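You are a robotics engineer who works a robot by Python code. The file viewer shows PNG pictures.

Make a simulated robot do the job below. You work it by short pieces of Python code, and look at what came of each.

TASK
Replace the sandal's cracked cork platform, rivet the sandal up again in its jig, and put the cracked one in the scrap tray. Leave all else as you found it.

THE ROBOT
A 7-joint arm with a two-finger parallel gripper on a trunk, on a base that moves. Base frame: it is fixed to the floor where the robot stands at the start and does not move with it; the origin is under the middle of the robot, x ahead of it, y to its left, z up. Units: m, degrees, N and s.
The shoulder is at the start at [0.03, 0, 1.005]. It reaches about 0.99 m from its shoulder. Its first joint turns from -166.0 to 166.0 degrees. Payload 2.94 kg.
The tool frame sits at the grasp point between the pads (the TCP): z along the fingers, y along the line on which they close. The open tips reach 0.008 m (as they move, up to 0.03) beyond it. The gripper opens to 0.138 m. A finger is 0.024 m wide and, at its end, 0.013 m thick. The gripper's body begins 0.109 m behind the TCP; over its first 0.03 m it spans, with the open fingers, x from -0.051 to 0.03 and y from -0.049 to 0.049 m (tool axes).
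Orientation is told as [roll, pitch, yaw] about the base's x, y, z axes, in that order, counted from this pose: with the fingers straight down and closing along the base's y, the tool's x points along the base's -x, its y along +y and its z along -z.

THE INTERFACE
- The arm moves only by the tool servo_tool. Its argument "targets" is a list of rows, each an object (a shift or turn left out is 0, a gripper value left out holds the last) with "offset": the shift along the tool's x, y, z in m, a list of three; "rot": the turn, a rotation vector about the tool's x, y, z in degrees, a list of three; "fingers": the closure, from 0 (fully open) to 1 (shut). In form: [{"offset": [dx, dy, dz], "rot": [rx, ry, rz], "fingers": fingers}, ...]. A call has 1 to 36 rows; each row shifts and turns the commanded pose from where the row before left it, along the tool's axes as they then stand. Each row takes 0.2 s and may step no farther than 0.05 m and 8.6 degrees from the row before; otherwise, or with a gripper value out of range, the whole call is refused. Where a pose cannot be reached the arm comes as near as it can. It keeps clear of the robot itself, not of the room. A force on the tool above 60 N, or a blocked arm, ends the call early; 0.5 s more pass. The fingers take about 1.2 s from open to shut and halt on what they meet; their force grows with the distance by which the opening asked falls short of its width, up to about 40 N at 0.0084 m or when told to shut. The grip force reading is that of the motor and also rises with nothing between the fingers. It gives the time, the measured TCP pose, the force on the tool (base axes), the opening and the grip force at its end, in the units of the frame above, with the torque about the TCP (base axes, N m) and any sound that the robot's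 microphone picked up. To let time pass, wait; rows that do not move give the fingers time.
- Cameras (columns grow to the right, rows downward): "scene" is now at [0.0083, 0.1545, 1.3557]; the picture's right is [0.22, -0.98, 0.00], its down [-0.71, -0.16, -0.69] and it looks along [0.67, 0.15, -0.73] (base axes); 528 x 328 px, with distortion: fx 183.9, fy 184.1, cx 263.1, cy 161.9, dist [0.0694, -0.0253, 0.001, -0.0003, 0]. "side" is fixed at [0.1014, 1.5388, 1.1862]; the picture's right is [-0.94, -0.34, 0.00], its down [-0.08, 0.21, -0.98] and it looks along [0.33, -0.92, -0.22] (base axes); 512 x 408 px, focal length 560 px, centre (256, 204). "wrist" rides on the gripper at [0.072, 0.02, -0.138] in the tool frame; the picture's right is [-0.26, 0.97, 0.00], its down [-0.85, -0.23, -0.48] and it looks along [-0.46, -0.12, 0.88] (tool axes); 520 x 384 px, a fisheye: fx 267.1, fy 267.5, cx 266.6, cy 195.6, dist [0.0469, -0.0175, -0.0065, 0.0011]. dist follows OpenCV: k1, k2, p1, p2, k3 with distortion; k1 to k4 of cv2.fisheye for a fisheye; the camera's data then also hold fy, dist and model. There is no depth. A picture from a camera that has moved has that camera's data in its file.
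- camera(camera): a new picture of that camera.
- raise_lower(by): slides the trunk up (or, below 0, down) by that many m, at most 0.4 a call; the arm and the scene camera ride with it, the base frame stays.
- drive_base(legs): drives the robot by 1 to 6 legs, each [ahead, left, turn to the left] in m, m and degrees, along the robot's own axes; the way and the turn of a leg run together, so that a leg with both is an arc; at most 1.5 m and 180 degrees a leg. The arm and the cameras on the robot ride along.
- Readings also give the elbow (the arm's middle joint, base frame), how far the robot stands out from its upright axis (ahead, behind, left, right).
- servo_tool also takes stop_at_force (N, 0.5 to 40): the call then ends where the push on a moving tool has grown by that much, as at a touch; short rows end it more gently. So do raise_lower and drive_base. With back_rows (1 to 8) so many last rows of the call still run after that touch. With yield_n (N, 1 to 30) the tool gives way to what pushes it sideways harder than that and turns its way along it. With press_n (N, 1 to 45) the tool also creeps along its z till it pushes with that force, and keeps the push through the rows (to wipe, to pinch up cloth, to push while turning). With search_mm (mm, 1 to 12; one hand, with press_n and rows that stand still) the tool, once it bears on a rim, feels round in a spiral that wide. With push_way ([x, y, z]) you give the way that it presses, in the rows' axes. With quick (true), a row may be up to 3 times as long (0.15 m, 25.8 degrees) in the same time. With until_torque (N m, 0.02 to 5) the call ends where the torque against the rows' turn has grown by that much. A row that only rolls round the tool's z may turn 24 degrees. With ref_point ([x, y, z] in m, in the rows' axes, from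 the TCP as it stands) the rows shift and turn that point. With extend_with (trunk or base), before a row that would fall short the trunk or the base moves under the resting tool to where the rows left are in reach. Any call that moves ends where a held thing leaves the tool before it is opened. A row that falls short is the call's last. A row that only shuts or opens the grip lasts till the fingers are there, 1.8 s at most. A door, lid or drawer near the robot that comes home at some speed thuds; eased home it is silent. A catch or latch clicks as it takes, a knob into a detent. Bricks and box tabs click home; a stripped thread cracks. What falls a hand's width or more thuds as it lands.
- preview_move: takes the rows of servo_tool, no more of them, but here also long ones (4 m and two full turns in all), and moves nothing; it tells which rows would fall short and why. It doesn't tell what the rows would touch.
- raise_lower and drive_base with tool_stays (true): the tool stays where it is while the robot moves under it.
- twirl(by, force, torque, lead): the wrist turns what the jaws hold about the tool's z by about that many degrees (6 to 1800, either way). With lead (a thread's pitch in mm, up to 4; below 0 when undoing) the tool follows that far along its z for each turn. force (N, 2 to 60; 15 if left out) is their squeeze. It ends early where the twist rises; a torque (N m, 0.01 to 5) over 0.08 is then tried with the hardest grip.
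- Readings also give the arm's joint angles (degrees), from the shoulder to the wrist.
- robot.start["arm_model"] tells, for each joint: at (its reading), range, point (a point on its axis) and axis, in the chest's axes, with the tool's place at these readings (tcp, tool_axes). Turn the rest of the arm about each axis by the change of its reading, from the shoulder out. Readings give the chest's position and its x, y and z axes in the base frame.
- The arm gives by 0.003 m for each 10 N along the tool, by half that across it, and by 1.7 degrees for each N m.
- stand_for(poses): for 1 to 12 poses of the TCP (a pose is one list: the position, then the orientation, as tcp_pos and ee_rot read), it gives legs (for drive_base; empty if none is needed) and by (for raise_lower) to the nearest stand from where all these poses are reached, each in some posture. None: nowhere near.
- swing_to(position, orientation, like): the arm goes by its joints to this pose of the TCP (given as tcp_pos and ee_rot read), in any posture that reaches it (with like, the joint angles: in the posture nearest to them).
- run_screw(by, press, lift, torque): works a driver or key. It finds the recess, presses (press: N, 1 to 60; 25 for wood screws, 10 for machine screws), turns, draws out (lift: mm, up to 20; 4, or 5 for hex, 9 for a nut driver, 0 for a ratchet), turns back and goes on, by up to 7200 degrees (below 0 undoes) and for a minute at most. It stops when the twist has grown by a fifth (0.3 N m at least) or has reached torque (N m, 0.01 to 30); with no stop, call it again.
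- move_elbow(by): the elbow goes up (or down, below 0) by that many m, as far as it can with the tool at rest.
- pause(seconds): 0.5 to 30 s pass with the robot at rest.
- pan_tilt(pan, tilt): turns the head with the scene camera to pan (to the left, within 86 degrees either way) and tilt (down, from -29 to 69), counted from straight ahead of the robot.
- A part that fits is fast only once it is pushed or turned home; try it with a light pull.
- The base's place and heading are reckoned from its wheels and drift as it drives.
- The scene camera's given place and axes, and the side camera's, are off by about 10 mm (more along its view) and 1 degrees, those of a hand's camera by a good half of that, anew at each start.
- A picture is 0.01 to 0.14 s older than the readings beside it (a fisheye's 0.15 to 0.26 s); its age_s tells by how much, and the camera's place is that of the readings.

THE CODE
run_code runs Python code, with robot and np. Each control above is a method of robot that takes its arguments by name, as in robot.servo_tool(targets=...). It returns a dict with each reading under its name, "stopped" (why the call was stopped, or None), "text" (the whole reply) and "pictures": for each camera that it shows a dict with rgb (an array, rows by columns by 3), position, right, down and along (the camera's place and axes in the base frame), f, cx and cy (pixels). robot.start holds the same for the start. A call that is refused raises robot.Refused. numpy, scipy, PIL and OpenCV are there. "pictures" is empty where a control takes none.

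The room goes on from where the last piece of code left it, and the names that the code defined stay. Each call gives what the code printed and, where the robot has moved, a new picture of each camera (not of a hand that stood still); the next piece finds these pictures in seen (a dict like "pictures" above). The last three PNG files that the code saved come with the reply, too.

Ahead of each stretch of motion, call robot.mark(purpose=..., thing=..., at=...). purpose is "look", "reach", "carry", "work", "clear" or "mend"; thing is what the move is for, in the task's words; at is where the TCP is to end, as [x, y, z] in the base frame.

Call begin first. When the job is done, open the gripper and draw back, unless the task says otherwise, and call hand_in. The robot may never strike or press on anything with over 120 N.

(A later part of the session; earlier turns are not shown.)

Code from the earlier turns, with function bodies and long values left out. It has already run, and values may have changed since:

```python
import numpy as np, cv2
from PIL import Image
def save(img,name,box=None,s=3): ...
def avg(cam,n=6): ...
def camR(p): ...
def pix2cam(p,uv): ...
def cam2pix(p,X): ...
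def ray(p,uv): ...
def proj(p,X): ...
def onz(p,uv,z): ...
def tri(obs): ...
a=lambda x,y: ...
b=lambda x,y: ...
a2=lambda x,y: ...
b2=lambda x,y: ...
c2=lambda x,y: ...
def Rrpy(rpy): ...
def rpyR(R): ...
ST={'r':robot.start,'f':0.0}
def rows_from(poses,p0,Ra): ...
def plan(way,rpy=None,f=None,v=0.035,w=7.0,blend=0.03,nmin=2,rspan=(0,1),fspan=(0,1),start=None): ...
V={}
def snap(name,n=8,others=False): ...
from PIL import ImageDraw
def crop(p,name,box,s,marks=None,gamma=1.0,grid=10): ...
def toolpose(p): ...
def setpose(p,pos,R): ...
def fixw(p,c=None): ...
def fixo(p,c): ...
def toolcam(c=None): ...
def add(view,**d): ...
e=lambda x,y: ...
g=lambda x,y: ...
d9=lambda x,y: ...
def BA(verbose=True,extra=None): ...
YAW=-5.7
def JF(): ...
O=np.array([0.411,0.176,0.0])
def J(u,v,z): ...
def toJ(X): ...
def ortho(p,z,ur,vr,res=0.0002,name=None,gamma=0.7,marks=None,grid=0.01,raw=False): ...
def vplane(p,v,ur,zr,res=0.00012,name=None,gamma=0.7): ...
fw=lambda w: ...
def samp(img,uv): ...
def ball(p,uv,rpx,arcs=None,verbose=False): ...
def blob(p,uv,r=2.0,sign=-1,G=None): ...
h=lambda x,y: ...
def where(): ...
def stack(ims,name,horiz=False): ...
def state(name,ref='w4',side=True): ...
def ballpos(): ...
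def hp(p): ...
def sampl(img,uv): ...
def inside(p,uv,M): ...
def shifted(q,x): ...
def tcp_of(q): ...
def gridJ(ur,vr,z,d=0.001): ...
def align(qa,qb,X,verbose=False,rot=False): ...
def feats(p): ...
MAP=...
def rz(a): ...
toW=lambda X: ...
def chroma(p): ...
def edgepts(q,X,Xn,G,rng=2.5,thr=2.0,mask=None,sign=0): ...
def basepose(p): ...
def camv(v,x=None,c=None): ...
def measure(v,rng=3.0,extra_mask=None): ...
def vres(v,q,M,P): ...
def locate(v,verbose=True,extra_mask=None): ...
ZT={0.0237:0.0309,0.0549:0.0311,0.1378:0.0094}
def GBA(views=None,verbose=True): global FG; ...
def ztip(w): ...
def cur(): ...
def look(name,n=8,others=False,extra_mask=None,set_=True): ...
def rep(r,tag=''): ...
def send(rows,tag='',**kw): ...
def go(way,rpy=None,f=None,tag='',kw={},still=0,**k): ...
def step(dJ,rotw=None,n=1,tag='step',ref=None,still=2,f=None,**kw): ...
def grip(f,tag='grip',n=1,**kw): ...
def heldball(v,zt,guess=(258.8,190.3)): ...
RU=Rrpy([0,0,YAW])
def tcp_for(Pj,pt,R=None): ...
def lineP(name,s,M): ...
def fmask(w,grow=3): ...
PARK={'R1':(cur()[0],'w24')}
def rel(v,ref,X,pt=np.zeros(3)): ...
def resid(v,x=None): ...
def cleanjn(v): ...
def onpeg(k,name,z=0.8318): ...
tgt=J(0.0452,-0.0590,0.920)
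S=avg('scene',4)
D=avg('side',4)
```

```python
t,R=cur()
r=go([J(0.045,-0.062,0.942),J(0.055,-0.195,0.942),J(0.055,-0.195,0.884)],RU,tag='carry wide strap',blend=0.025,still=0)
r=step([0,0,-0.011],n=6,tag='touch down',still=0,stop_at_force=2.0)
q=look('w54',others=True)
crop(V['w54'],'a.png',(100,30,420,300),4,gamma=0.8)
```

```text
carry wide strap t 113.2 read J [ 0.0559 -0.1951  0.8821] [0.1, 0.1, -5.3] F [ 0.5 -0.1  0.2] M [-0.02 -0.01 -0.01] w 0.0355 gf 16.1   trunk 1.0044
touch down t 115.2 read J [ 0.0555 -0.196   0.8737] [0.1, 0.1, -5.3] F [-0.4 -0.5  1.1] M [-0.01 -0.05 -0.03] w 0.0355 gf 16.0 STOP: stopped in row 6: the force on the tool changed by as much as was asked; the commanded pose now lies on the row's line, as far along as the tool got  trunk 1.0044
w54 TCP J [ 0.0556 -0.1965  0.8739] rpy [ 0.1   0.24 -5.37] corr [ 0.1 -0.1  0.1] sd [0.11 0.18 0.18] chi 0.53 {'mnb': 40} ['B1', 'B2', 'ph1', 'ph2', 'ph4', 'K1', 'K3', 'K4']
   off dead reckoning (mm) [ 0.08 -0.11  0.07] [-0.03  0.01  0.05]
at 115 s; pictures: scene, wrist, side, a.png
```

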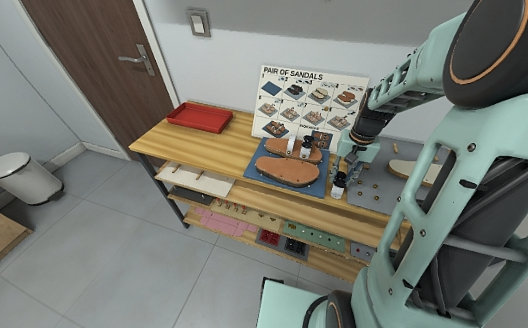

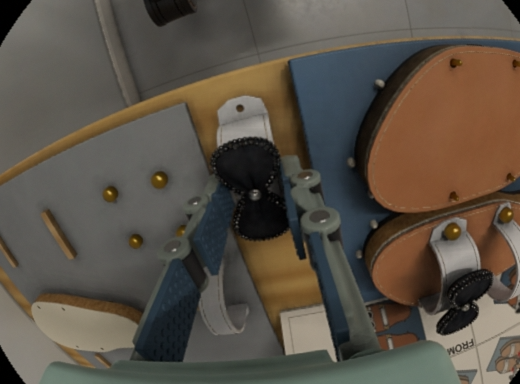

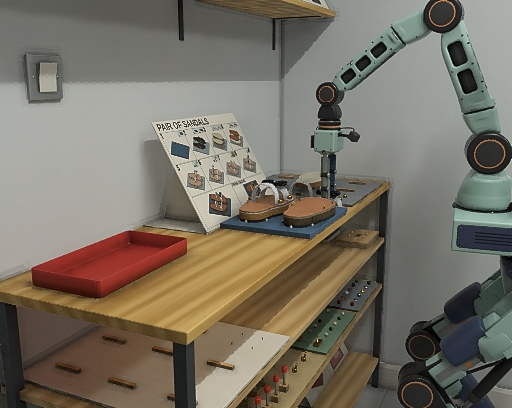

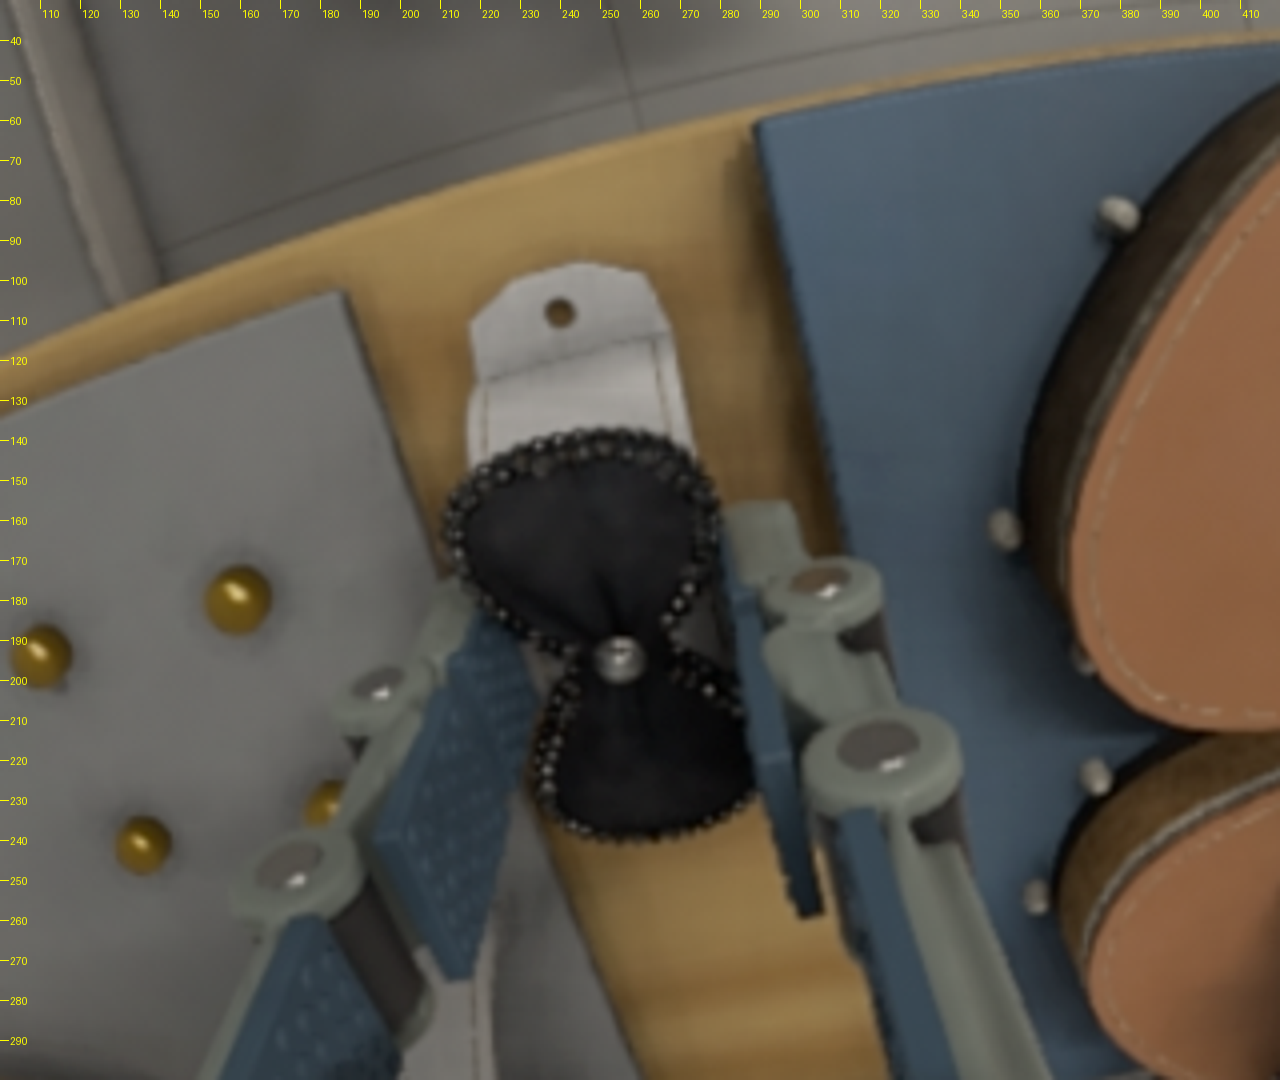

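```python
PARK['S2']=(cur(),'w54')
for k in V:
    if k.startswith('w'):
        try:
            t,R=tcp_of(camv(k)); print(k,toJ(t).round(3),rpyR(R).round(0),V[k]['r']['grip_width'],end=' | ')
        except Exception as e: pass
print(); print(ST['r']['text'])
print(robot.start['arm_model'])
print(ZT,MAP)
```

```text
w0 [-0.044  0.042  1.049] [0. 0. 0.] 0.1378 | w1 [ 0.041 -0.037  1.001] [ 0.  0. -6.] 0.0549 | w2 [-0.007  0.     0.923] [-0.  0. -6.] 0.0237 | w3 [-0.005 -0.     0.895] [ 0. -0. -6.] 0.0237 | w4 [-0.005 -0.     0.896] [ 0. -0. -6.] 0.0131 | w5 [-0.003 -0.001  0.903] [ 0. -0. -6.] 0.0126 | w6 [-0.003 -0.     0.903] [ 0. -0. -6.] 0.0126 | w7 [-0.005 -0.     0.9  ] [ 0. -1. -6.] 0.0126 | w8 [-0.005  0.     0.896] [ 0. -1. -6.] 0.0133 | w9 [-0.006 -0.001  0.896] [ 0. -1.  2.] 0.0129 | w10 [-0.005  0.002  0.898] [  0.  -0. -13.] 0.0129 | w11 [-0.011  0.002  0.894] [  0. -13.  -6.] 0.0129 | w12 [-0.015  0.002  0.893] [ -0. -22.  -6.] 0.0129 | w13 [-0.015  0.001  0.91 ] [ -0. -22.  -6.] 0.0129 | w14 [-0.015  0.     0.896] [ -0. -22.  -6.] 0.0129 | w15 [-0.014 -0.     0.896] [  0. -22.  -6.] 0.0129 | w16 [-0.014  0.     0.896] [  0. -22.  -6.] 0.0129 | w17 [-0.015  0.002  0.894] [ -0. -22.  -6.] 0.0129 | w18 [-0.015  0.003  0.894] [ -0. -22.  -6.] 0.0191 | w19 [-0.006  0.002  0.898] [ 0.  0. -6.] 0.0191 | w20 [-0.006  0.001  0.896] [ 0.  0. -6.] 0.0128 | w21 [-0.006  0.002  0.901] [ 0.  0. -6.] 0.0128 | w22 [ 0.038 -0.272  0.873] [-0. -0. -6.] 0.0128 | w23 [ 0.036 -0.272  0.857] [-0. -0. -6.] 0.0128 | w24 [ 0.036 -0.272  0.856] [-0. -0. -6.] 0.0128 | w25 [-0.01  -0.058  0.914] [-0.  0. -6.] 0.0205 | w26 [-0.007 -0.059  0.897] [ 0.  0. -6.] 0.013 | w27 [-0.012 -0.061  0.895] [  1. -13.  -6.] 0.013 | w28 [-0.016 -0.06   0.894] [  0. -22.  -5.] 0.013 | w29 [-0.006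 -0.059  0.897] [ 1.  0. -5.] 0.0189 | w30 [ 0.033 -0.323  0.868] [-0.  0. -6.] 0.0133 | w31 [ 0.038 -0.322  0.859] [-0. -0. -6.] 0.0133 | w32 [ 0.038 -0.323  0.86 ] [-0. -0. -6.] 0.0133 | w33 [ 0.036 -0.323  0.858] [-0. -0. -6.] 0.0133 | w34 [0.097 0.    0.927] [-0.  0. -6.] 0.0204 | w35 [ 0.097 -0.     0.923] [-0. -0. -6.] 0.0204 | w36 [0.094 0.    0.896] [ 0. -0. -5.] 0.0132 | w37 [0.101 0.001 0.894] [ 0. 17. -5.] 0.0129 | w38 [ 0.094 -0.001  0.897] [ 0. -0. -5.] 0.0191 | w39 [ 0.099 -0.274  0.869] [-0.  0. -6.] 0.0131 | w40 [ 0.101 -0.272  0.857] [-0.  0. -6.] 0.0131 | w41 [ 0.096 -0.059  0.926] [-0. -0. -5.] 0.0204 | w42 [ 0.097 -0.06   0.896] [ 0. -0. -6.] 0.0133 | w43 [ 0.103 -0.06   0.895] [ 0. 15. -6.] 0.0133 | w44 [ 0.097 -0.06   0.896] [ 0. -0. -6.] 0.0193 | w45 [ 0.098 -0.321  0.867] [ 0.  0. -6.] 0.0132 | w46 [ 0.1   -0.324  0.858] [ 0. -0. -6.] 0.0132 | w47 [0.046 0.    0.958] [-1.  0. -6.] 0.0355 | w48 [0.045 0.001 0.935] [ 0.  0. -5.] 0.0221 | w49 [0.045 0.001 0.948] [ 0.  0. -5.] 0.0221 | w50 [ 0.164 -0.258  0.898] [ 0.  0. -5.] 0.0221 | w51 [ 0.045 -0.058  0.955] [-0.  0. -6.] 0.0511 | w52 [ 0.045 -0.06   0.918] [ 0. -0. -6.] 0.0355 | w53 [ 0.045 -0.059  0.932] [-0. -0. -6.] 0.0355 | w54 [ 0.056 -0.197  0.874] [ 0.  0. -5.] 0.0355 | 
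time_s: 115.2
tcp_pos: [0.4468, -0.0245, 0.8737]
ee_rot: [0.1, 0.1, -5.3]
wrist_force: [-0.5, -0.5, 1.1]
moment: [-0.02, -0.05, -0.03]
grip_width: 0.0355
grasp_force: 16.0
joint angles: [-3.3, 15.3, -7.8, 114.5, 2.8, 50.5, -0.5]
elbow: [0.1574, 0.0048, 1.3437]
joints allow a turn about the tool's z of: [220.0, -180.0]
trunk travel left (down, up): [-0.225, 0.228]
robot x, y, heading: [-0.0021, -0.0021, 0.0]
stands out: [0.5, 0.283, 0.283, 0.283]
chest position: [-0.0006, -0.0001, 1.0044]
chest axes: [[1.0, 0.0, 0.0], [0.0, 1.0, 0.0], [0.0, 0.0, 1.0]]
head pan, tilt: [12.4, 46.6]
stopped in row 6: the force on the tool changed by as much as was asked; the commanded pose now lies on the row's line, as far along as the tool got
{'at': [-26.87, 3.79, 6.59, 98.52, -0.42, 77.71, 33.53], 'range': [[-164.0, 164.0], [-84.0, 118.0], [-147.0, 147.0], [2.0, 147.0], [-164.0, 164.0], [-115.0, 115.0], [-172.0, 172.0]], 'point': [[0.03, 0.0, -0.14], [0.03, 0.0, 0.0], [0.0364, 0.0032, 0.1078], [0.0797, 0.0296, 0.357], [0.1771, 0.0938, 0.3666], [0.3709, 0.2223, 0.3159], [0.3709, 0.2224, 0.2459]], 'axis': [[0.0, 0.0, -1.0], [-0.452, 0.892, 0.0], [0.0589, 0.0299, 0.9978], [-0.5511, 0.8344, 0.0076], [0.8144, 0.5399, -0.2128], [-0.5525, 0.8335, 0.0004], [-0.0001, 0.0004, -1.0]], 'slides': [False, False, False, False, False, False, False], 'tcp': [0.3709, 0.2224, 0.0439], 'tool_axes': [[-1.0, -0.0001, 0.0001], [-0.0001, 1.0, 0.0004], [-0.0001, 0.0004, -1.0]]}
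{0.0237: np.float64(0.028494831005871607), 0.0549: np.float64(0.028735532213863744), 0.1378: np.float64(0.007382884819792776)} {'psi': np.float64(-0.0010345421849380395), 'jv1': np.float64(0.14249746194938817), 'jv0': np.float64(-0.15672182233877108), 'ju0': np.float64(-0.015561039714876448), 'ju1': np.float64(0.2257), 'zj': np.float64(0.8351829426614795), 'zb': np.float64(0.8221329144425623), 'ju0b': np.float64(-0.015491862184343225), 'jv0b': np.float64(-0.15712204947574393), 'mv1': np.float64(-0.23182865249926773), 'mu0': np.float64(-0.006802626433258782), 'zm': np.float64(0.8258788435700497), 'mv0': np.float64(-0.6)}
at 115 s; pictures: none, as the robot has not moved
```

```python
def uplane(p,u,vr,zr,res=0.00012,name=None,gamma=0.7):
    vs=np.arange(vr[1],vr[0],-res)-res/2; zs=np.arange(zr[1],zr[0],-res)-res/2
    Vv,Zz=np.meshgrid(vs,zs); X=O+np.c_[np.full(Vv.size,u),Vv.ravel(),Zz.ravel()]@JF().T; uv=proj(p,X)-0.5
    img=cv2.remap(p['rgb'],uv[:,0].reshape(Vv.shape).astype(np.float32),uv[:,1].reshape(Vv.shape).astype(np.float32),cv2.INTER_CUBIC)
    im=Image.fromarray((255*(img/255.)**gamma).astype(np.uint8)); d=ImageDraw.Draw(im,'RGBA'); grid=0.01
    for v in np.arange(np.ceil(vr[0]/grid)*grid,vr[1],grid): x=(vr[1]-v)/res; d.line([(x,0),(x,im.height)],fill=(255,255,0,50)); d.text((x+2,2),'%d'%round(v*1000),fill=(255,255,0))
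    for z in np.arange(np.ceil(zr[0]/grid)*grid,zr[1],grid): y=(zr[1]-z)/res; d.line([(0,y),(im.width,y)],fill=(255,255,0,50)); d.text((2,y-11),'%d'%round(z*1000),fill=(255,255,0))
    if name: im.save(name)
    return im
stack([vplane(camv(v),-0.1265,(0.01,0.09),(0.828,0.872),res=0.00012,gamma=0.55) for v in ('w40','w50','w24')],'a.png')
ortho(camv('w53'),0.8635,(-0.025,0.13),(-0.14,0.125),res=0.0002,name='b.png')
ortho(camv('w49'),0.8635,(-0.025,0.13),(-0.14,0.125),res=0.0002,name='c.png')
```

```text
at 115 s; pictures: a.png, b.png, c.png
```

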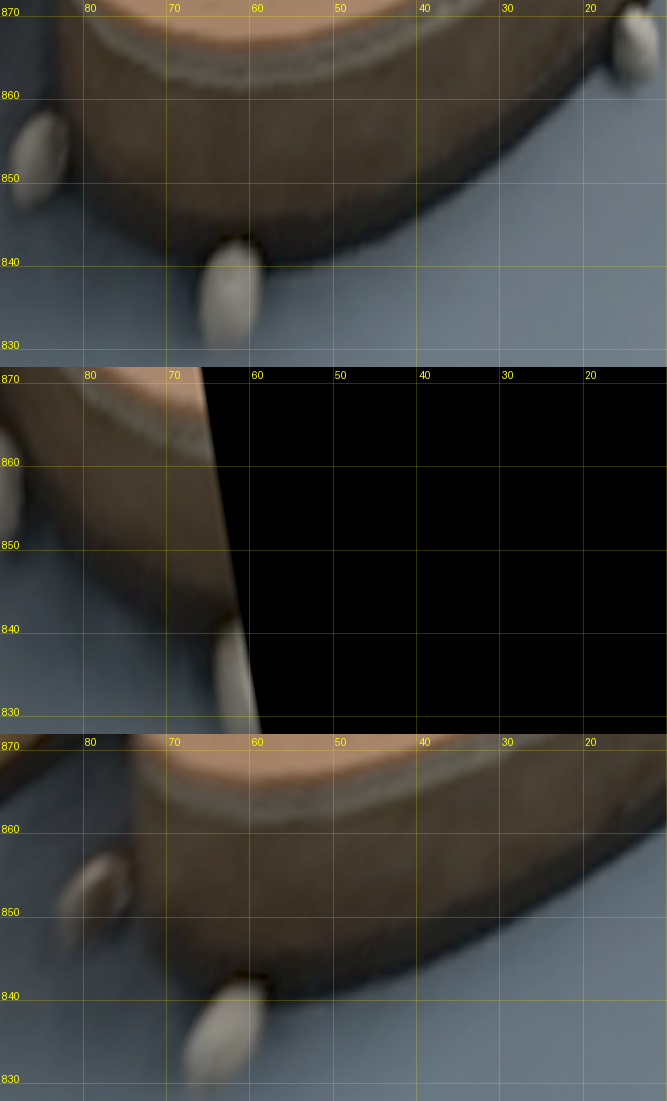

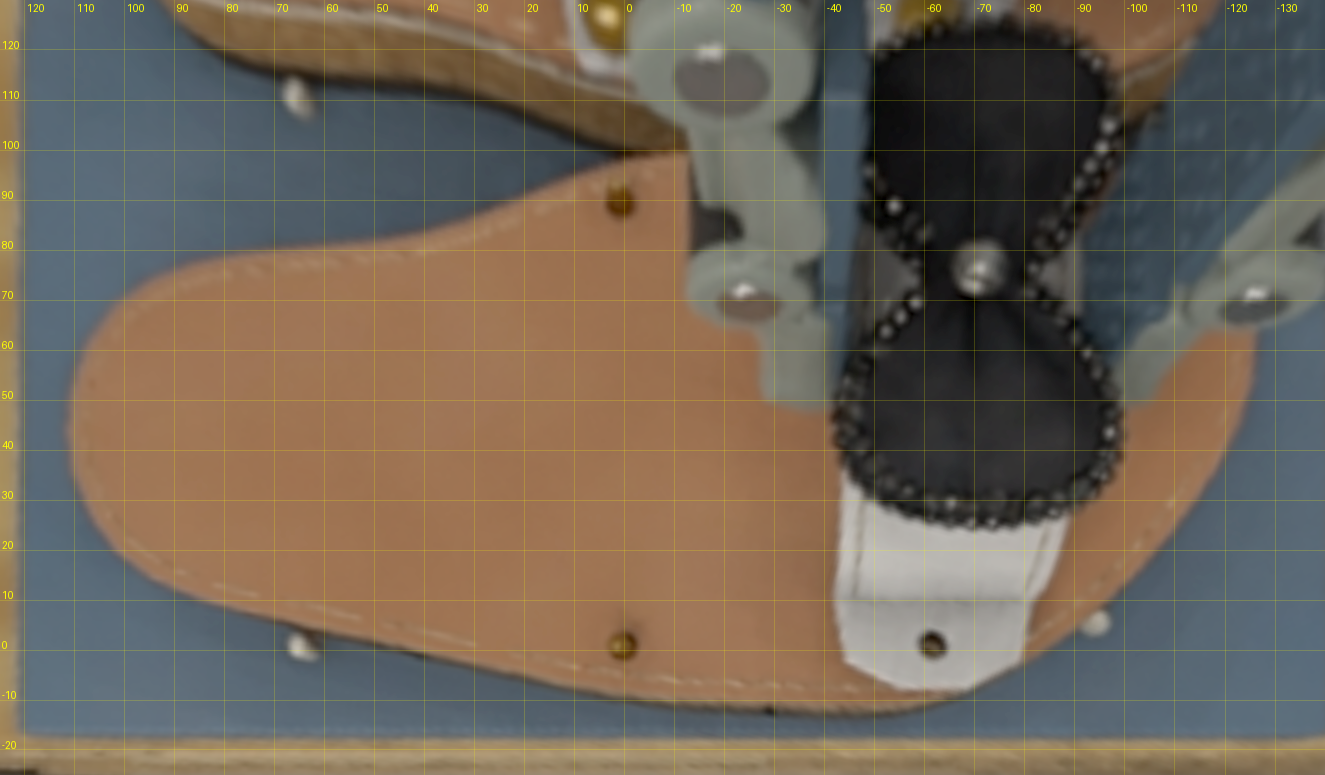

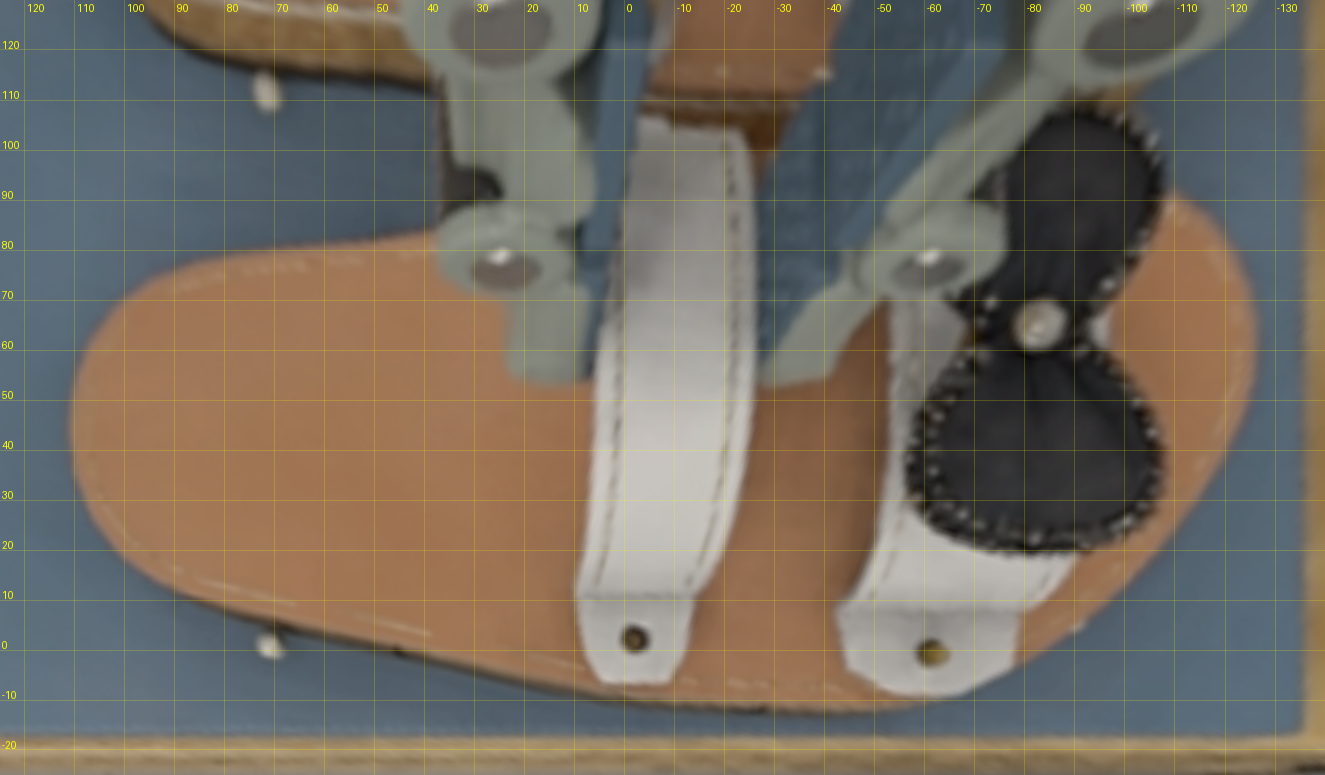

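```python
from scipy.interpolate import CubicSpline
# rough outline of the footbed (u,v) in mm, from the ortho picture
OUT0=np.array([(45,111.3),(30,108.5),(18,100),(10,86),(5,68),(0,46),(-5,22),(-9.5,0),(-11.5,-20),(-12.5,-42),(-11,-60),(-3,-80),(10,-97),(25,-110),(42,-121),(60,-125.5),(78,-122),(90,-112),(97,-95),(100,-70),(101,-40),(100,-15),(98,0),(92,16),(86,32),(82.5,46),(80.5,68),(78,85),(72,98),(60,108)])/1000
def closed(P,d=0.002):
    P=np.r_[P,P[:1]]; s=np.r_[0,np.cumsum(np.linalg.norm(np.diff(P,axis=0),axis=1))]; c=CubicSpline(s,P,bc_type='periodic'); ss=np.arange(0,s[-1],d); return c(ss),c(ss,1)
def orange(q):
    I=q['rgb'].astype(float); return I[...,0]-0.3*I[...,2]
def outline(v,z,P=OUT0,rng=3.0,G=None,thr=6):
    q=camv(v); C,T=closed(P); X=toW(np.c_[C,np.full(len(C),z)]); Xn=toW(np.c_[C+T*0.001,np.full(len(C),z)])
    ok,uv,n=edgepts(q,X,Xn,orange(q) if G is None else G,rng=rng,thr=thr)
    return q,C,T,ok,uv
res={}
for v in ['w53','w54','w49','w50','w40','w46','w24','w47','w51','w1']:
    q,C,T,ok,uv=outline(v,0.8635); N=np.c_[T[:,1],-T[:,0]]; N/=np.linalg.norm(N,axis=1)[:,None]
    if (N*(C-C.mean(0))).sum()<0: N=-N
    d=np.full(len(C),np.nan); sl=d.copy()
    if ok.any():
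        A=toJ(onz(q,uv[ok],0.8635))[:,:2]; B=toJ(onz(q,uv[ok],0.8645))[:,:2]; d[ok]=((A-C[ok])*N[ok]).sum(1)*1000; sl[ok]=((B-A)*N[ok]).sum(1)*1000
    res[v]=(d,sl)
np.set_printoptions(linewidth=200,suppress=True)
print('u v',list(res))
for i in range(0,len(C),5): print((C[i]*1000).round(0),' '.join('%5.1f(%4.1f)'%(res[v][0][i],res[v][1][i]) if np.isfinite(res[v][0][i]) else '     -     ' for v in res))
```

```text
u v ['w53', 'w54', 'w49', 'w50', 'w40', 'w46', 'w24', 'w47', 'w51', 'w1']
[ 45. 111.]  -0.1(-0.7)      -       -0.4(-0.4)      -           -           -           -       -0.4(-0.4)   0.0(-0.6)   0.1(-0.4)
[ 35. 110.]  -0.0(-0.6)      -       -0.3(-0.3)      -           -           -           -       -0.5(-0.3)   0.0(-0.5)  -0.1(-0.4)
[ 26. 106.]  -0.2(-0.4)      -       -0.3(-0.2)      -           -           -           -       -0.4(-0.2)   0.0(-0.4)  -0.4(-0.3)
[ 18. 100.]  -0.3(-0.3)      -       -0.3(-0.1)      -           -           -           -       -0.5(-0.1)  -0.2(-0.2)  -0.7(-0.1)
[12. 92.]  -0.5(-0.1)      -       -0.5( 0.0)      -           -           -           -       -0.6( 0.0)  -0.4(-0.1)  -0.9(-0.0)
[ 9. 82.]  -0.6( 0.0)      -       -0.7( 0.1)      -           -           -           -       -0.6( 0.1)  -0.6( 0.0)  -1.3( 0.0)
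[ 6. 73.]  -0.8( 0.1)      -       -0.8( 0.1)      -           -           -           -       -0.7( 0.1)  -0.8( 0.0)  -1.3( 0.1)
[ 4. 63.]  -0.7( 0.1)      -       -0.6( 0.1)      -           -           -           -       -0.6( 0.1)  -0.7( 0.0)  -1.0( 0.1)
[ 2. 53.]  -0.9( 0.1)      -       -0.7( 0.1)      -           -           -           -       -0.8( 0.1)  -0.9( 0.0)  -1.1( 0.1)
[-1. 43.]  -0.8( 0.1)      -       -0.6( 0.1)      -           -           -           -       -0.7( 0.1)  -0.9( 0.1)  -1.1( 0.1)
[-3. 34.]  -0.5( 0.1)      -       -0.3( 0.1)      -           -           -           -       -0.4( 0.1)  -0.7( 0.1)  -0.7( 0.1)
[-5. 24.]  -0.2( 0.1)      -        0.2( 0.1)      -           -           -           -        0.1( 0.1)  -0.2( 0.1)  -0.2( 0.1)
[-7. 14.]  -0.0( 0.1)      -       -0.1( 0.1)      -           -           -           -        0.0( 0.1)  -0.3( 0.0)  -0.3( 0.1)
[-9.  4.]  -0.2( 0.1)      -        0.4( 0.1)      -           -           -           -       -0.4( 0.1)  -0.3( 0.1)  -0.7( 0.1)
[-10.  -6.]  -0.3( 0.1)      -       -0.2( 0.1)      -           -           -           -       -0.1( 0.1)  -0.5( 0.1)  -0.3( 0.1)
[-11. -16.]  -0.5( 0.1)  -0.6(-0.0)  -0.5( 0.1)      -           -           -           -       -0.4( 0.1)  -0.8( 0.1)  -0.7( 0.1)
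[-12. -26.]  -0.6( 0.1)  -0.9(-0.0)  -0.6( 0.1)      -           -           -           -       -0.7( 0.1)  -0.8( 0.1)  -0.9( 0.1)
[-12. -36.]  -0.8( 0.1)  -0.9( 0.0)  -0.8( 0.1)      -           -           -           -       -0.7( 0.1)  -0.8( 0.1)  -0.8( 0.1)
[-12. -46.]  -0.6( 0.1)  -0.6( 0.1)  -0.5( 0.1)      -           -           -           -       -0.5( 0.1)  -0.3( 0.1)  -0.5( 0.1)
[-12. -56.]  -0.0( 0.1)  -0.6( 0.1)  -0.2( 0.0)      -           -           -           -       -0.3( 0.0)  -0.1( 0.1)  -0.9( 0.1)
[-10. -65.]  -1.1( 0.0)  -0.9( 0.3)  -0.5(-0.0)      -           -           -           -       -0.5(-0.0)  -0.5( 0.0)  -0.4( 0.0)
[ -6. -75.]  -0.9( 0.0)  -0.9( 0.4)  -0.7(-0.1)      -           -           -           -       -0.5(-0.1)  -0.9( 0.0)  -0.8(-0.0)
[ -1. -83.]  -0.4(-0.0)  -1.0( 0.4)  -0.5(-0.2)      -           -           -           -       -0.4(-0.2)  -0.3(-0.0)  -0.5(-0.0)
[  5. -91.]  -0.8(-0.1)  -1.0( 0.5)   0.2(-0.2)      -           -           -           -        0.1(-0.2)  -0.7(-0.1)   2.2(-0.1)
[ 12. -99.]  -0.2(-0.1)  -0.7( 0.5)  -0.1(-0.3)      -           -           -       -1.9( 1.1)  -0.0(-0.3)  -0.1(-0.1)  -0.1(-0.1)
[  19. -105.]   0.2(-0.1)  -0.4( 0.5)   0.4(-0.3)      -           -           -       -1.5( 1.1)   0.4(-0.3)   0.3(-0.1)   0.0(-0.2)
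[  27. -112.]   0.2(-0.1)  -0.3( 0.5)   0.4(-0.3)      -           -           -       -1.5( 1.1)   0.5(-0.3)   0.0(-0.1)   0.3(-0.2)
[  35. -117.]   0.3(-0.2)  -0.5( 0.5)   0.3(-0.4)      -           -           -       -1.8( 1.2)   0.5(-0.4)  -0.0(-0.2)   0.1(-0.2)
[  44. -122.]   0.2(-0.3)  -0.4( 0.5)   0.4(-0.5)      -           -           -       -2.0( 1.1)   0.6(-0.5)   0.1(-0.3)   0.3(-0.3)
[  54. -125.]   0.4(-0.4)  -0.2( 0.4)   0.7(-0.6)      -           -           -       -2.0( 1.1)   0.8(-0.6)   0.2(-0.3)   0.1(-0.4)
[  64. -125.]      -       -0.2( 0.3)   0.7(-0.7)      -       -2.4( 0.9)      -       -2.3( 0.9)   0.8(-0.7)      -       -0.1(-0.4)
[  74. -124.]      -       -0.5( 0.1)   0.4(-0.8)  -1.5( 0.6)      -           -       -2.5( 0.6)   0.5(-0.8)      -           -     
[  83. -119.]      -       -0.5(-0.1)   0.3(-0.8)  -1.7( 0.6)  -2.0( 0.6)      -       -2.2( 0.3)   0.2(-0.8)      -           -     
[  90. -112.]      -       -0.5(-0.4)  -0.1(-0.8)  -1.8( 0.4)  -1.2( 0.2)      -       -2.0(-0.2)   0.1(-0.8)      -           -     
[  95. -103.]      -       -0.0(-0.6)      -       -1.3( 0.2)  -0.3(-0.1)      -       -1.6(-0.6)      -           -           -     
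[ 97. -93.]      -        0.2(-0.7)      -       -0.8( 0.1)   0.3(-0.3)      -       -0.8(-0.8)      -        0.8(-0.6)  -0.4(-0.5)
[ 99. -84.]      -        0.6(-0.7)      -       -0.1( 0.1)      -           -       -0.3(-0.9)      -           -           -     
[100. -74.]      -        1.1(-0.8)      -        0.2( 0.0)      -           -           -           -           -        1.3(-0.5)
[100. -64.]      -        0.9(-0.8)      -        0.1(-0.0)      -           -           -           -           -        1.1(-0.5)
[101. -54.]      -        0.4(-0.8)      -       -1.4(-0.0)      -           -           -           -           -       -2.0(-0.5)
[101. -44.]      -       -0.0(-0.8)      -       -0.8(-0.0)      -           -           -           -       -2.6(-0.6)  -0.9(-0.5)
[101. -34.]      -       -0.2(-0.8)      -           -           -           -           -       -0.6(-0.5)      -       -1.2(-0.5)
[101. -24.]      -       -0.1(-0.9)   0.1(-0.6)      -           -           -           -       -0.4(-0.5)      -       -1.0(-0.5)
[100. -14.]      -        0.2(-0.9)      -           -           -           -           -       -0.5(-0.5)      -       -0.6(-0.5)
[99. -4.]      -        0.5(-1.0)      -           -           -           -           -       -0.3(-0.5)      -           -     
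[96.  6.]  -0.1(-0.6)   1.0(-1.1)      -           -           -           -           -           -           -           -     
[92. 15.]   0.3(-0.6)      -           -           -           -           -           -           -        0.4(-0.6)      -     
[89. 24.]   0.2(-0.6)      -           -           -           -           -           -           -        0.2(-0.6)      -     
[85. 34.]  -0.2(-0.6)      -           -           -           -           -           -           -       -0.1(-0.6)      -     
[83. 44.]  -0.2(-0.6)      -       -0.2(-0.5)      -           -           -           -           -       -0.1(-0.5)   0.0(-0.4)
[82. 54.]  -0.2(-0.6)      -       -0.1(-0.5)      -           -           -           -       -0.2(-0.5)  -0.1(-0.5)   0.2(-0.4)
[81. 64.]  -0.3(-0.6)      -       -0.2(-0.5)      -           -           -           -       -0.2(-0.5)  -0.3(-0.5)   0.0(-0.4)
[80. 74.]  -0.5(-0.6)      -       -0.5(-0.5)      -           -           -           -       -0.4(-0.5)  -0.5(-0.5)  -0.1(-0.4)
[78. 83.]  -0.5(-0.6)      -       -0.6(-0.5)      -           -           -           -       -0.6(-0.5)  -0.5(-0.6)  -0.0(-0.5)
[75. 93.]  -0.3(-0.7)      -       -0.4(-0.5)      -           -           -           -       -0.5(-0.5)  -0.3(-0.6)   0.1(-0.5)
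[ 69. 101.]   0.0(-0.8)      -       -0.2(-0.6)      -           -           -           -       -0.2(-0.5)   0.0(-0.7)   0.4(-0.5)
[ 61. 107.]   0.0(-0.8)      -       -0.3(-0.5)      -           -           -           -       -0.4(-0.5)   0.1(-0.7)   0.2(-0.5)
[ 52. 111.]  -0.1(-0.8)      -       -0.3(-0.4)      -           -           -           -       -0.5(-0.4)   0.0(-0.7)  -0.0(-0.5)
at 115 s; pictures: none, as the robot has not moved
```

```python
robot.mark(purpose='clear',thing='wide toe strap',at=[float(x) for x in J(0.0556,-0.1965,0.93)])
r=grip(fw(0.052),'release')
t,R=cur()
RY=Rrpy([0,0,YAW+90-2.0]) if abs(YAW)>1 else Rrpy([0,0,np.degrees(YAW)+90-2.0])
print(rpyR(RY))
robot.mark(purpose='reach',thing='cracked cork platform with the footbed on it',at=[float(x) for x in J(0.0415,0.055,0.873)])
rows=plan([t+[0,0,0.081],J(0.0415,0.055,0.955),J(0.0415,0.055,0.912)],RY,fw(0.102),blend=0.035,rspan=(0.17,0.9),fspan=(0.3,0.85),w=8.0)
print(len(rows)); pv=robot.preview_move(targets=rows); print(pv['text'][:300])
r=send(rows+[{}]*3,'to heel')
q=look('w55',others=True)
crop(V['w55'],'a.png',(0,0,520,384),2.5,gamma=0.8,grid=20)
```

```text
release t 115.8 read J [ 0.055  -0.196   0.8737] [0.1, 0.1, -5.3] F(mean) [ 0.2 -0.2  0.1] M [0.03 0.01 0.  ] w 0.0523 gf 0.1   trunk 1.0044
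[ 0.   0.  82.3]
17
every row is in reach
to heel t 119.8 read J [0.0426 0.0548 0.912 ] [-0.1, 0.1, 81.9] F(mean) [-0.2 -0.2 -0.5] M [ 0.01 -0.02  0.02] w 0.1018 gf 0.0   trunk 1.0044
w55 TCP J [0.0423 0.0546 0.9123] rpy [-0.16  0.1  81.93] corr [-0.6 -0.4  0. ] sd [0.13 0.17 0.22] chi 0.69 {'jl': 28, 'jn': 19} ['B1', 'B2', 'pinA']
   off dead reckoning (mm) [ 0.82 -0.38  0.35] [-0.12 -0.14 -0.37]
at 120 s; pictures: scene, wrist, side, a.png
```

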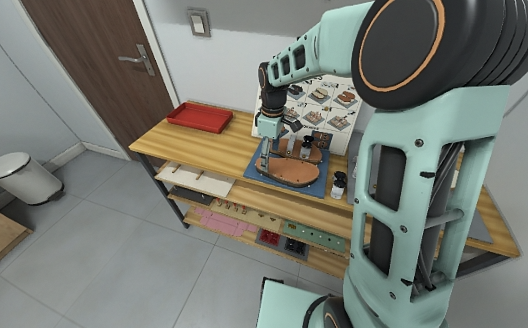

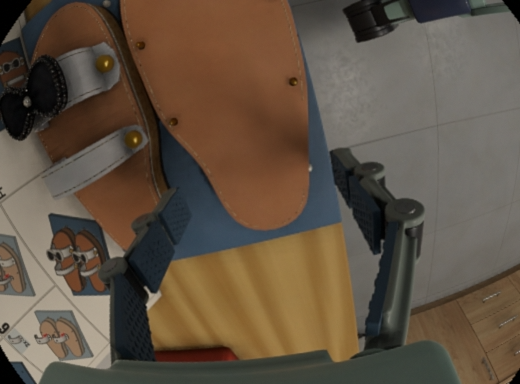

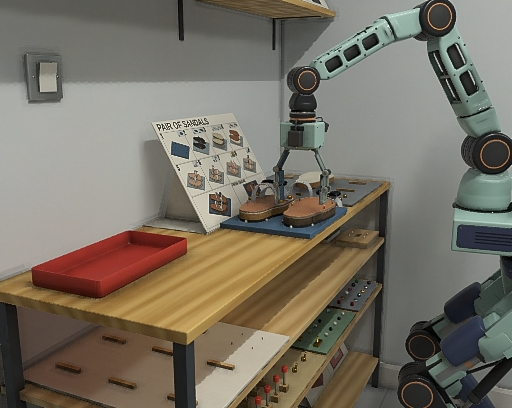

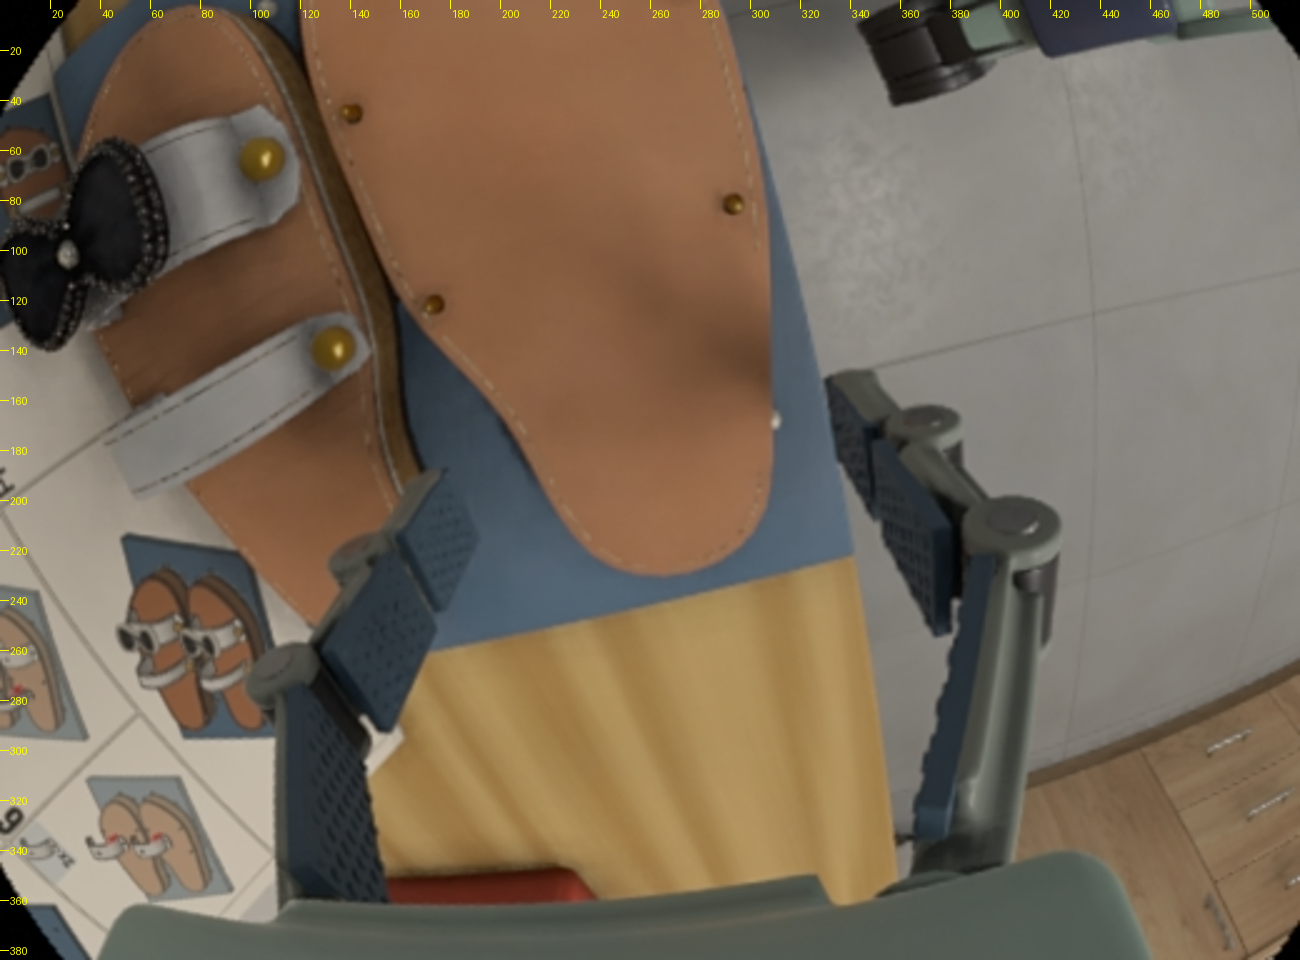

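```python
r=go([J(0.0419,0.0546,0.873)],None,tag='down',v=0.016,kw=dict(stop_at_force=6))
if not r['stopped']:
    r=send([{'fingers':fw(0.088)},{'fingers':fw(0.0755)},{},{}],'grip platform')
q=look('w56',others=True)
crop(V['w56'],'a.png',(0,0,520,384),2.5,gamma=0.8,grid=20)
crop(V['w56']['D'],'c.png',(240,160,360,250),8,gamma=0.8,grid=0)
```

```text
down t 121.9 read J [0.0421 0.0545 0.8739] [-0.1, 0.1, 81.9] F [-0.1 -0.8  0.4] M [-0.01 -0.02  0.  ] w 0.1018 gf 0.1   trunk 1.0044
grip platform t 123.2 read J [0.0423 0.0544 0.8739] [-0.2, 0.1, 81.9] F(mean) [0.1 0.  0.2] M [-0.02 -0.01  0.01] w 0.0821 gf 23.9   trunk 1.0044
w56 TCP J [0.0421 0.0543 0.8739] rpy [-0.04  0.13 81.95] corr [ 0.2 -1.4 -0.2] sd [0.11 0.13 0.17] chi 0.82 {'jl': 22, 'jn': 14} ['B1', 'B2', 'pinA']
   off dead reckoning (mm) [ 0.24 -0.26  0.92] [-0.01  0.12  0.02]
at 123 s; pictures: scene, wrist, side, a.png, c.png
```

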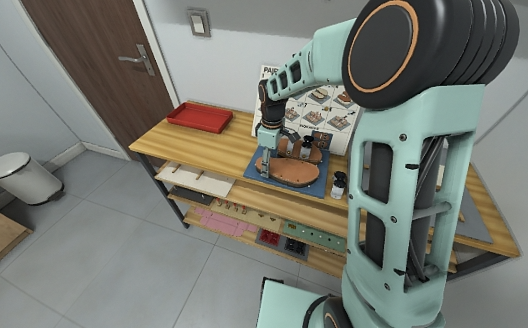

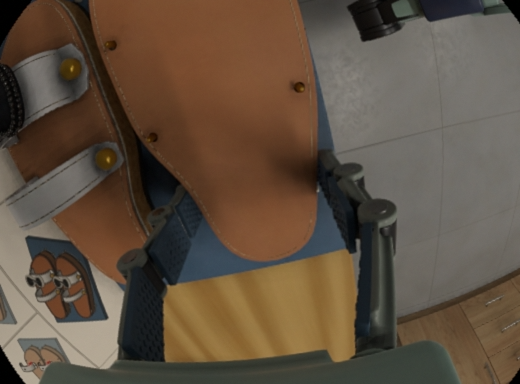

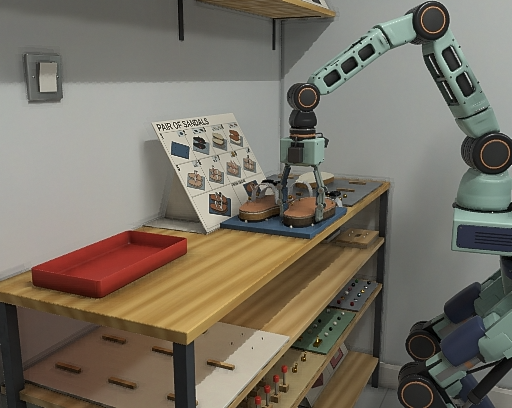

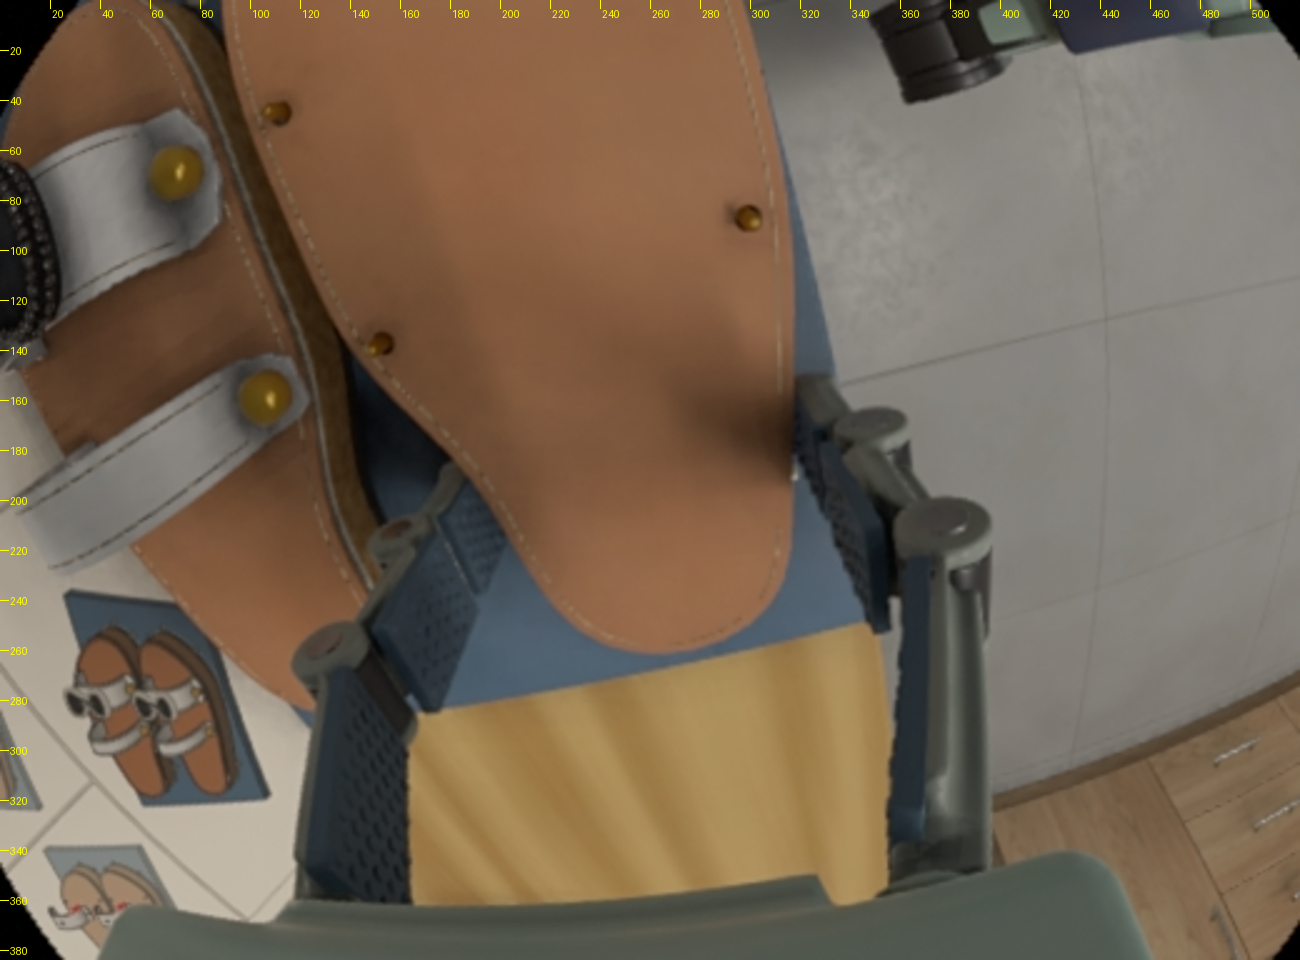

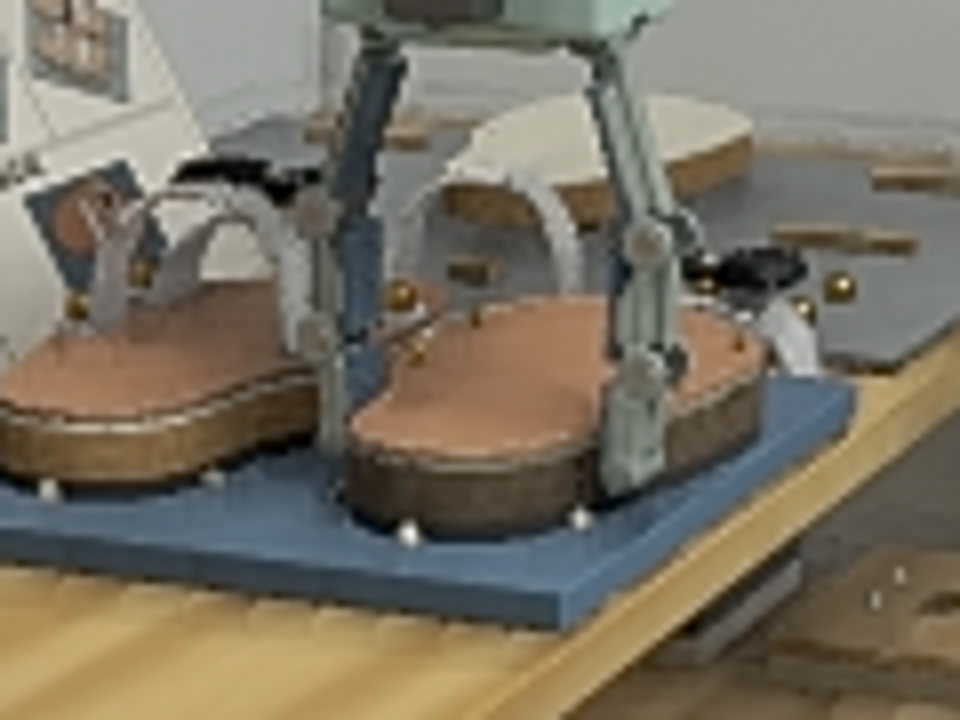

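```python
robot.mark(purpose='carry',thing='cracked cork platform with the footbed on it',at=[float(x) for x in J(0.066,-0.424,0.866)])
r=step([0,0,0.010],n=4,tag='lift',still=3,f=fw(0.072),stop_at_force=10)
q=look('w57',others=True)
stack([crop(V['w56'],None,(60,0,360,280),2.4,gamma=0.8,grid=20),crop(V['w57'],None,(60,0,360,280),2.4,gamma=0.8,grid=20)],'a.png',True)
stack([crop(V[v]['D'],None,(270,190,350,240),12,gamma=0.7,grid=0) for v in('w56','w57')],'c.png')
```

```text
lift t 124.8 read J [0.0416 0.0547 0.8818] [-0.1, 0.0, 81.9] F(mean) [-0.1  0.1 -1.1] M [ 0.07 -0.   -0.01] w 0.0821 gf 38.7   trunk 1.0044
w57 TCP J [0.0421 0.055  0.882 ] rpy [-0.11 -0.07 81.92] corr [-0.5 -0.8  0.3] sd [0.11 0.13 0.15] chi 0.78 {'jl': 16, 'jn': 13} ['B1', 'B2']
   off dead reckoning (mm) [-0.09  0.69 -1.89] [ 0.19 -0.1  -0.02]
at 125 s; pictures: scene, wrist, side, a.png, c.png
```

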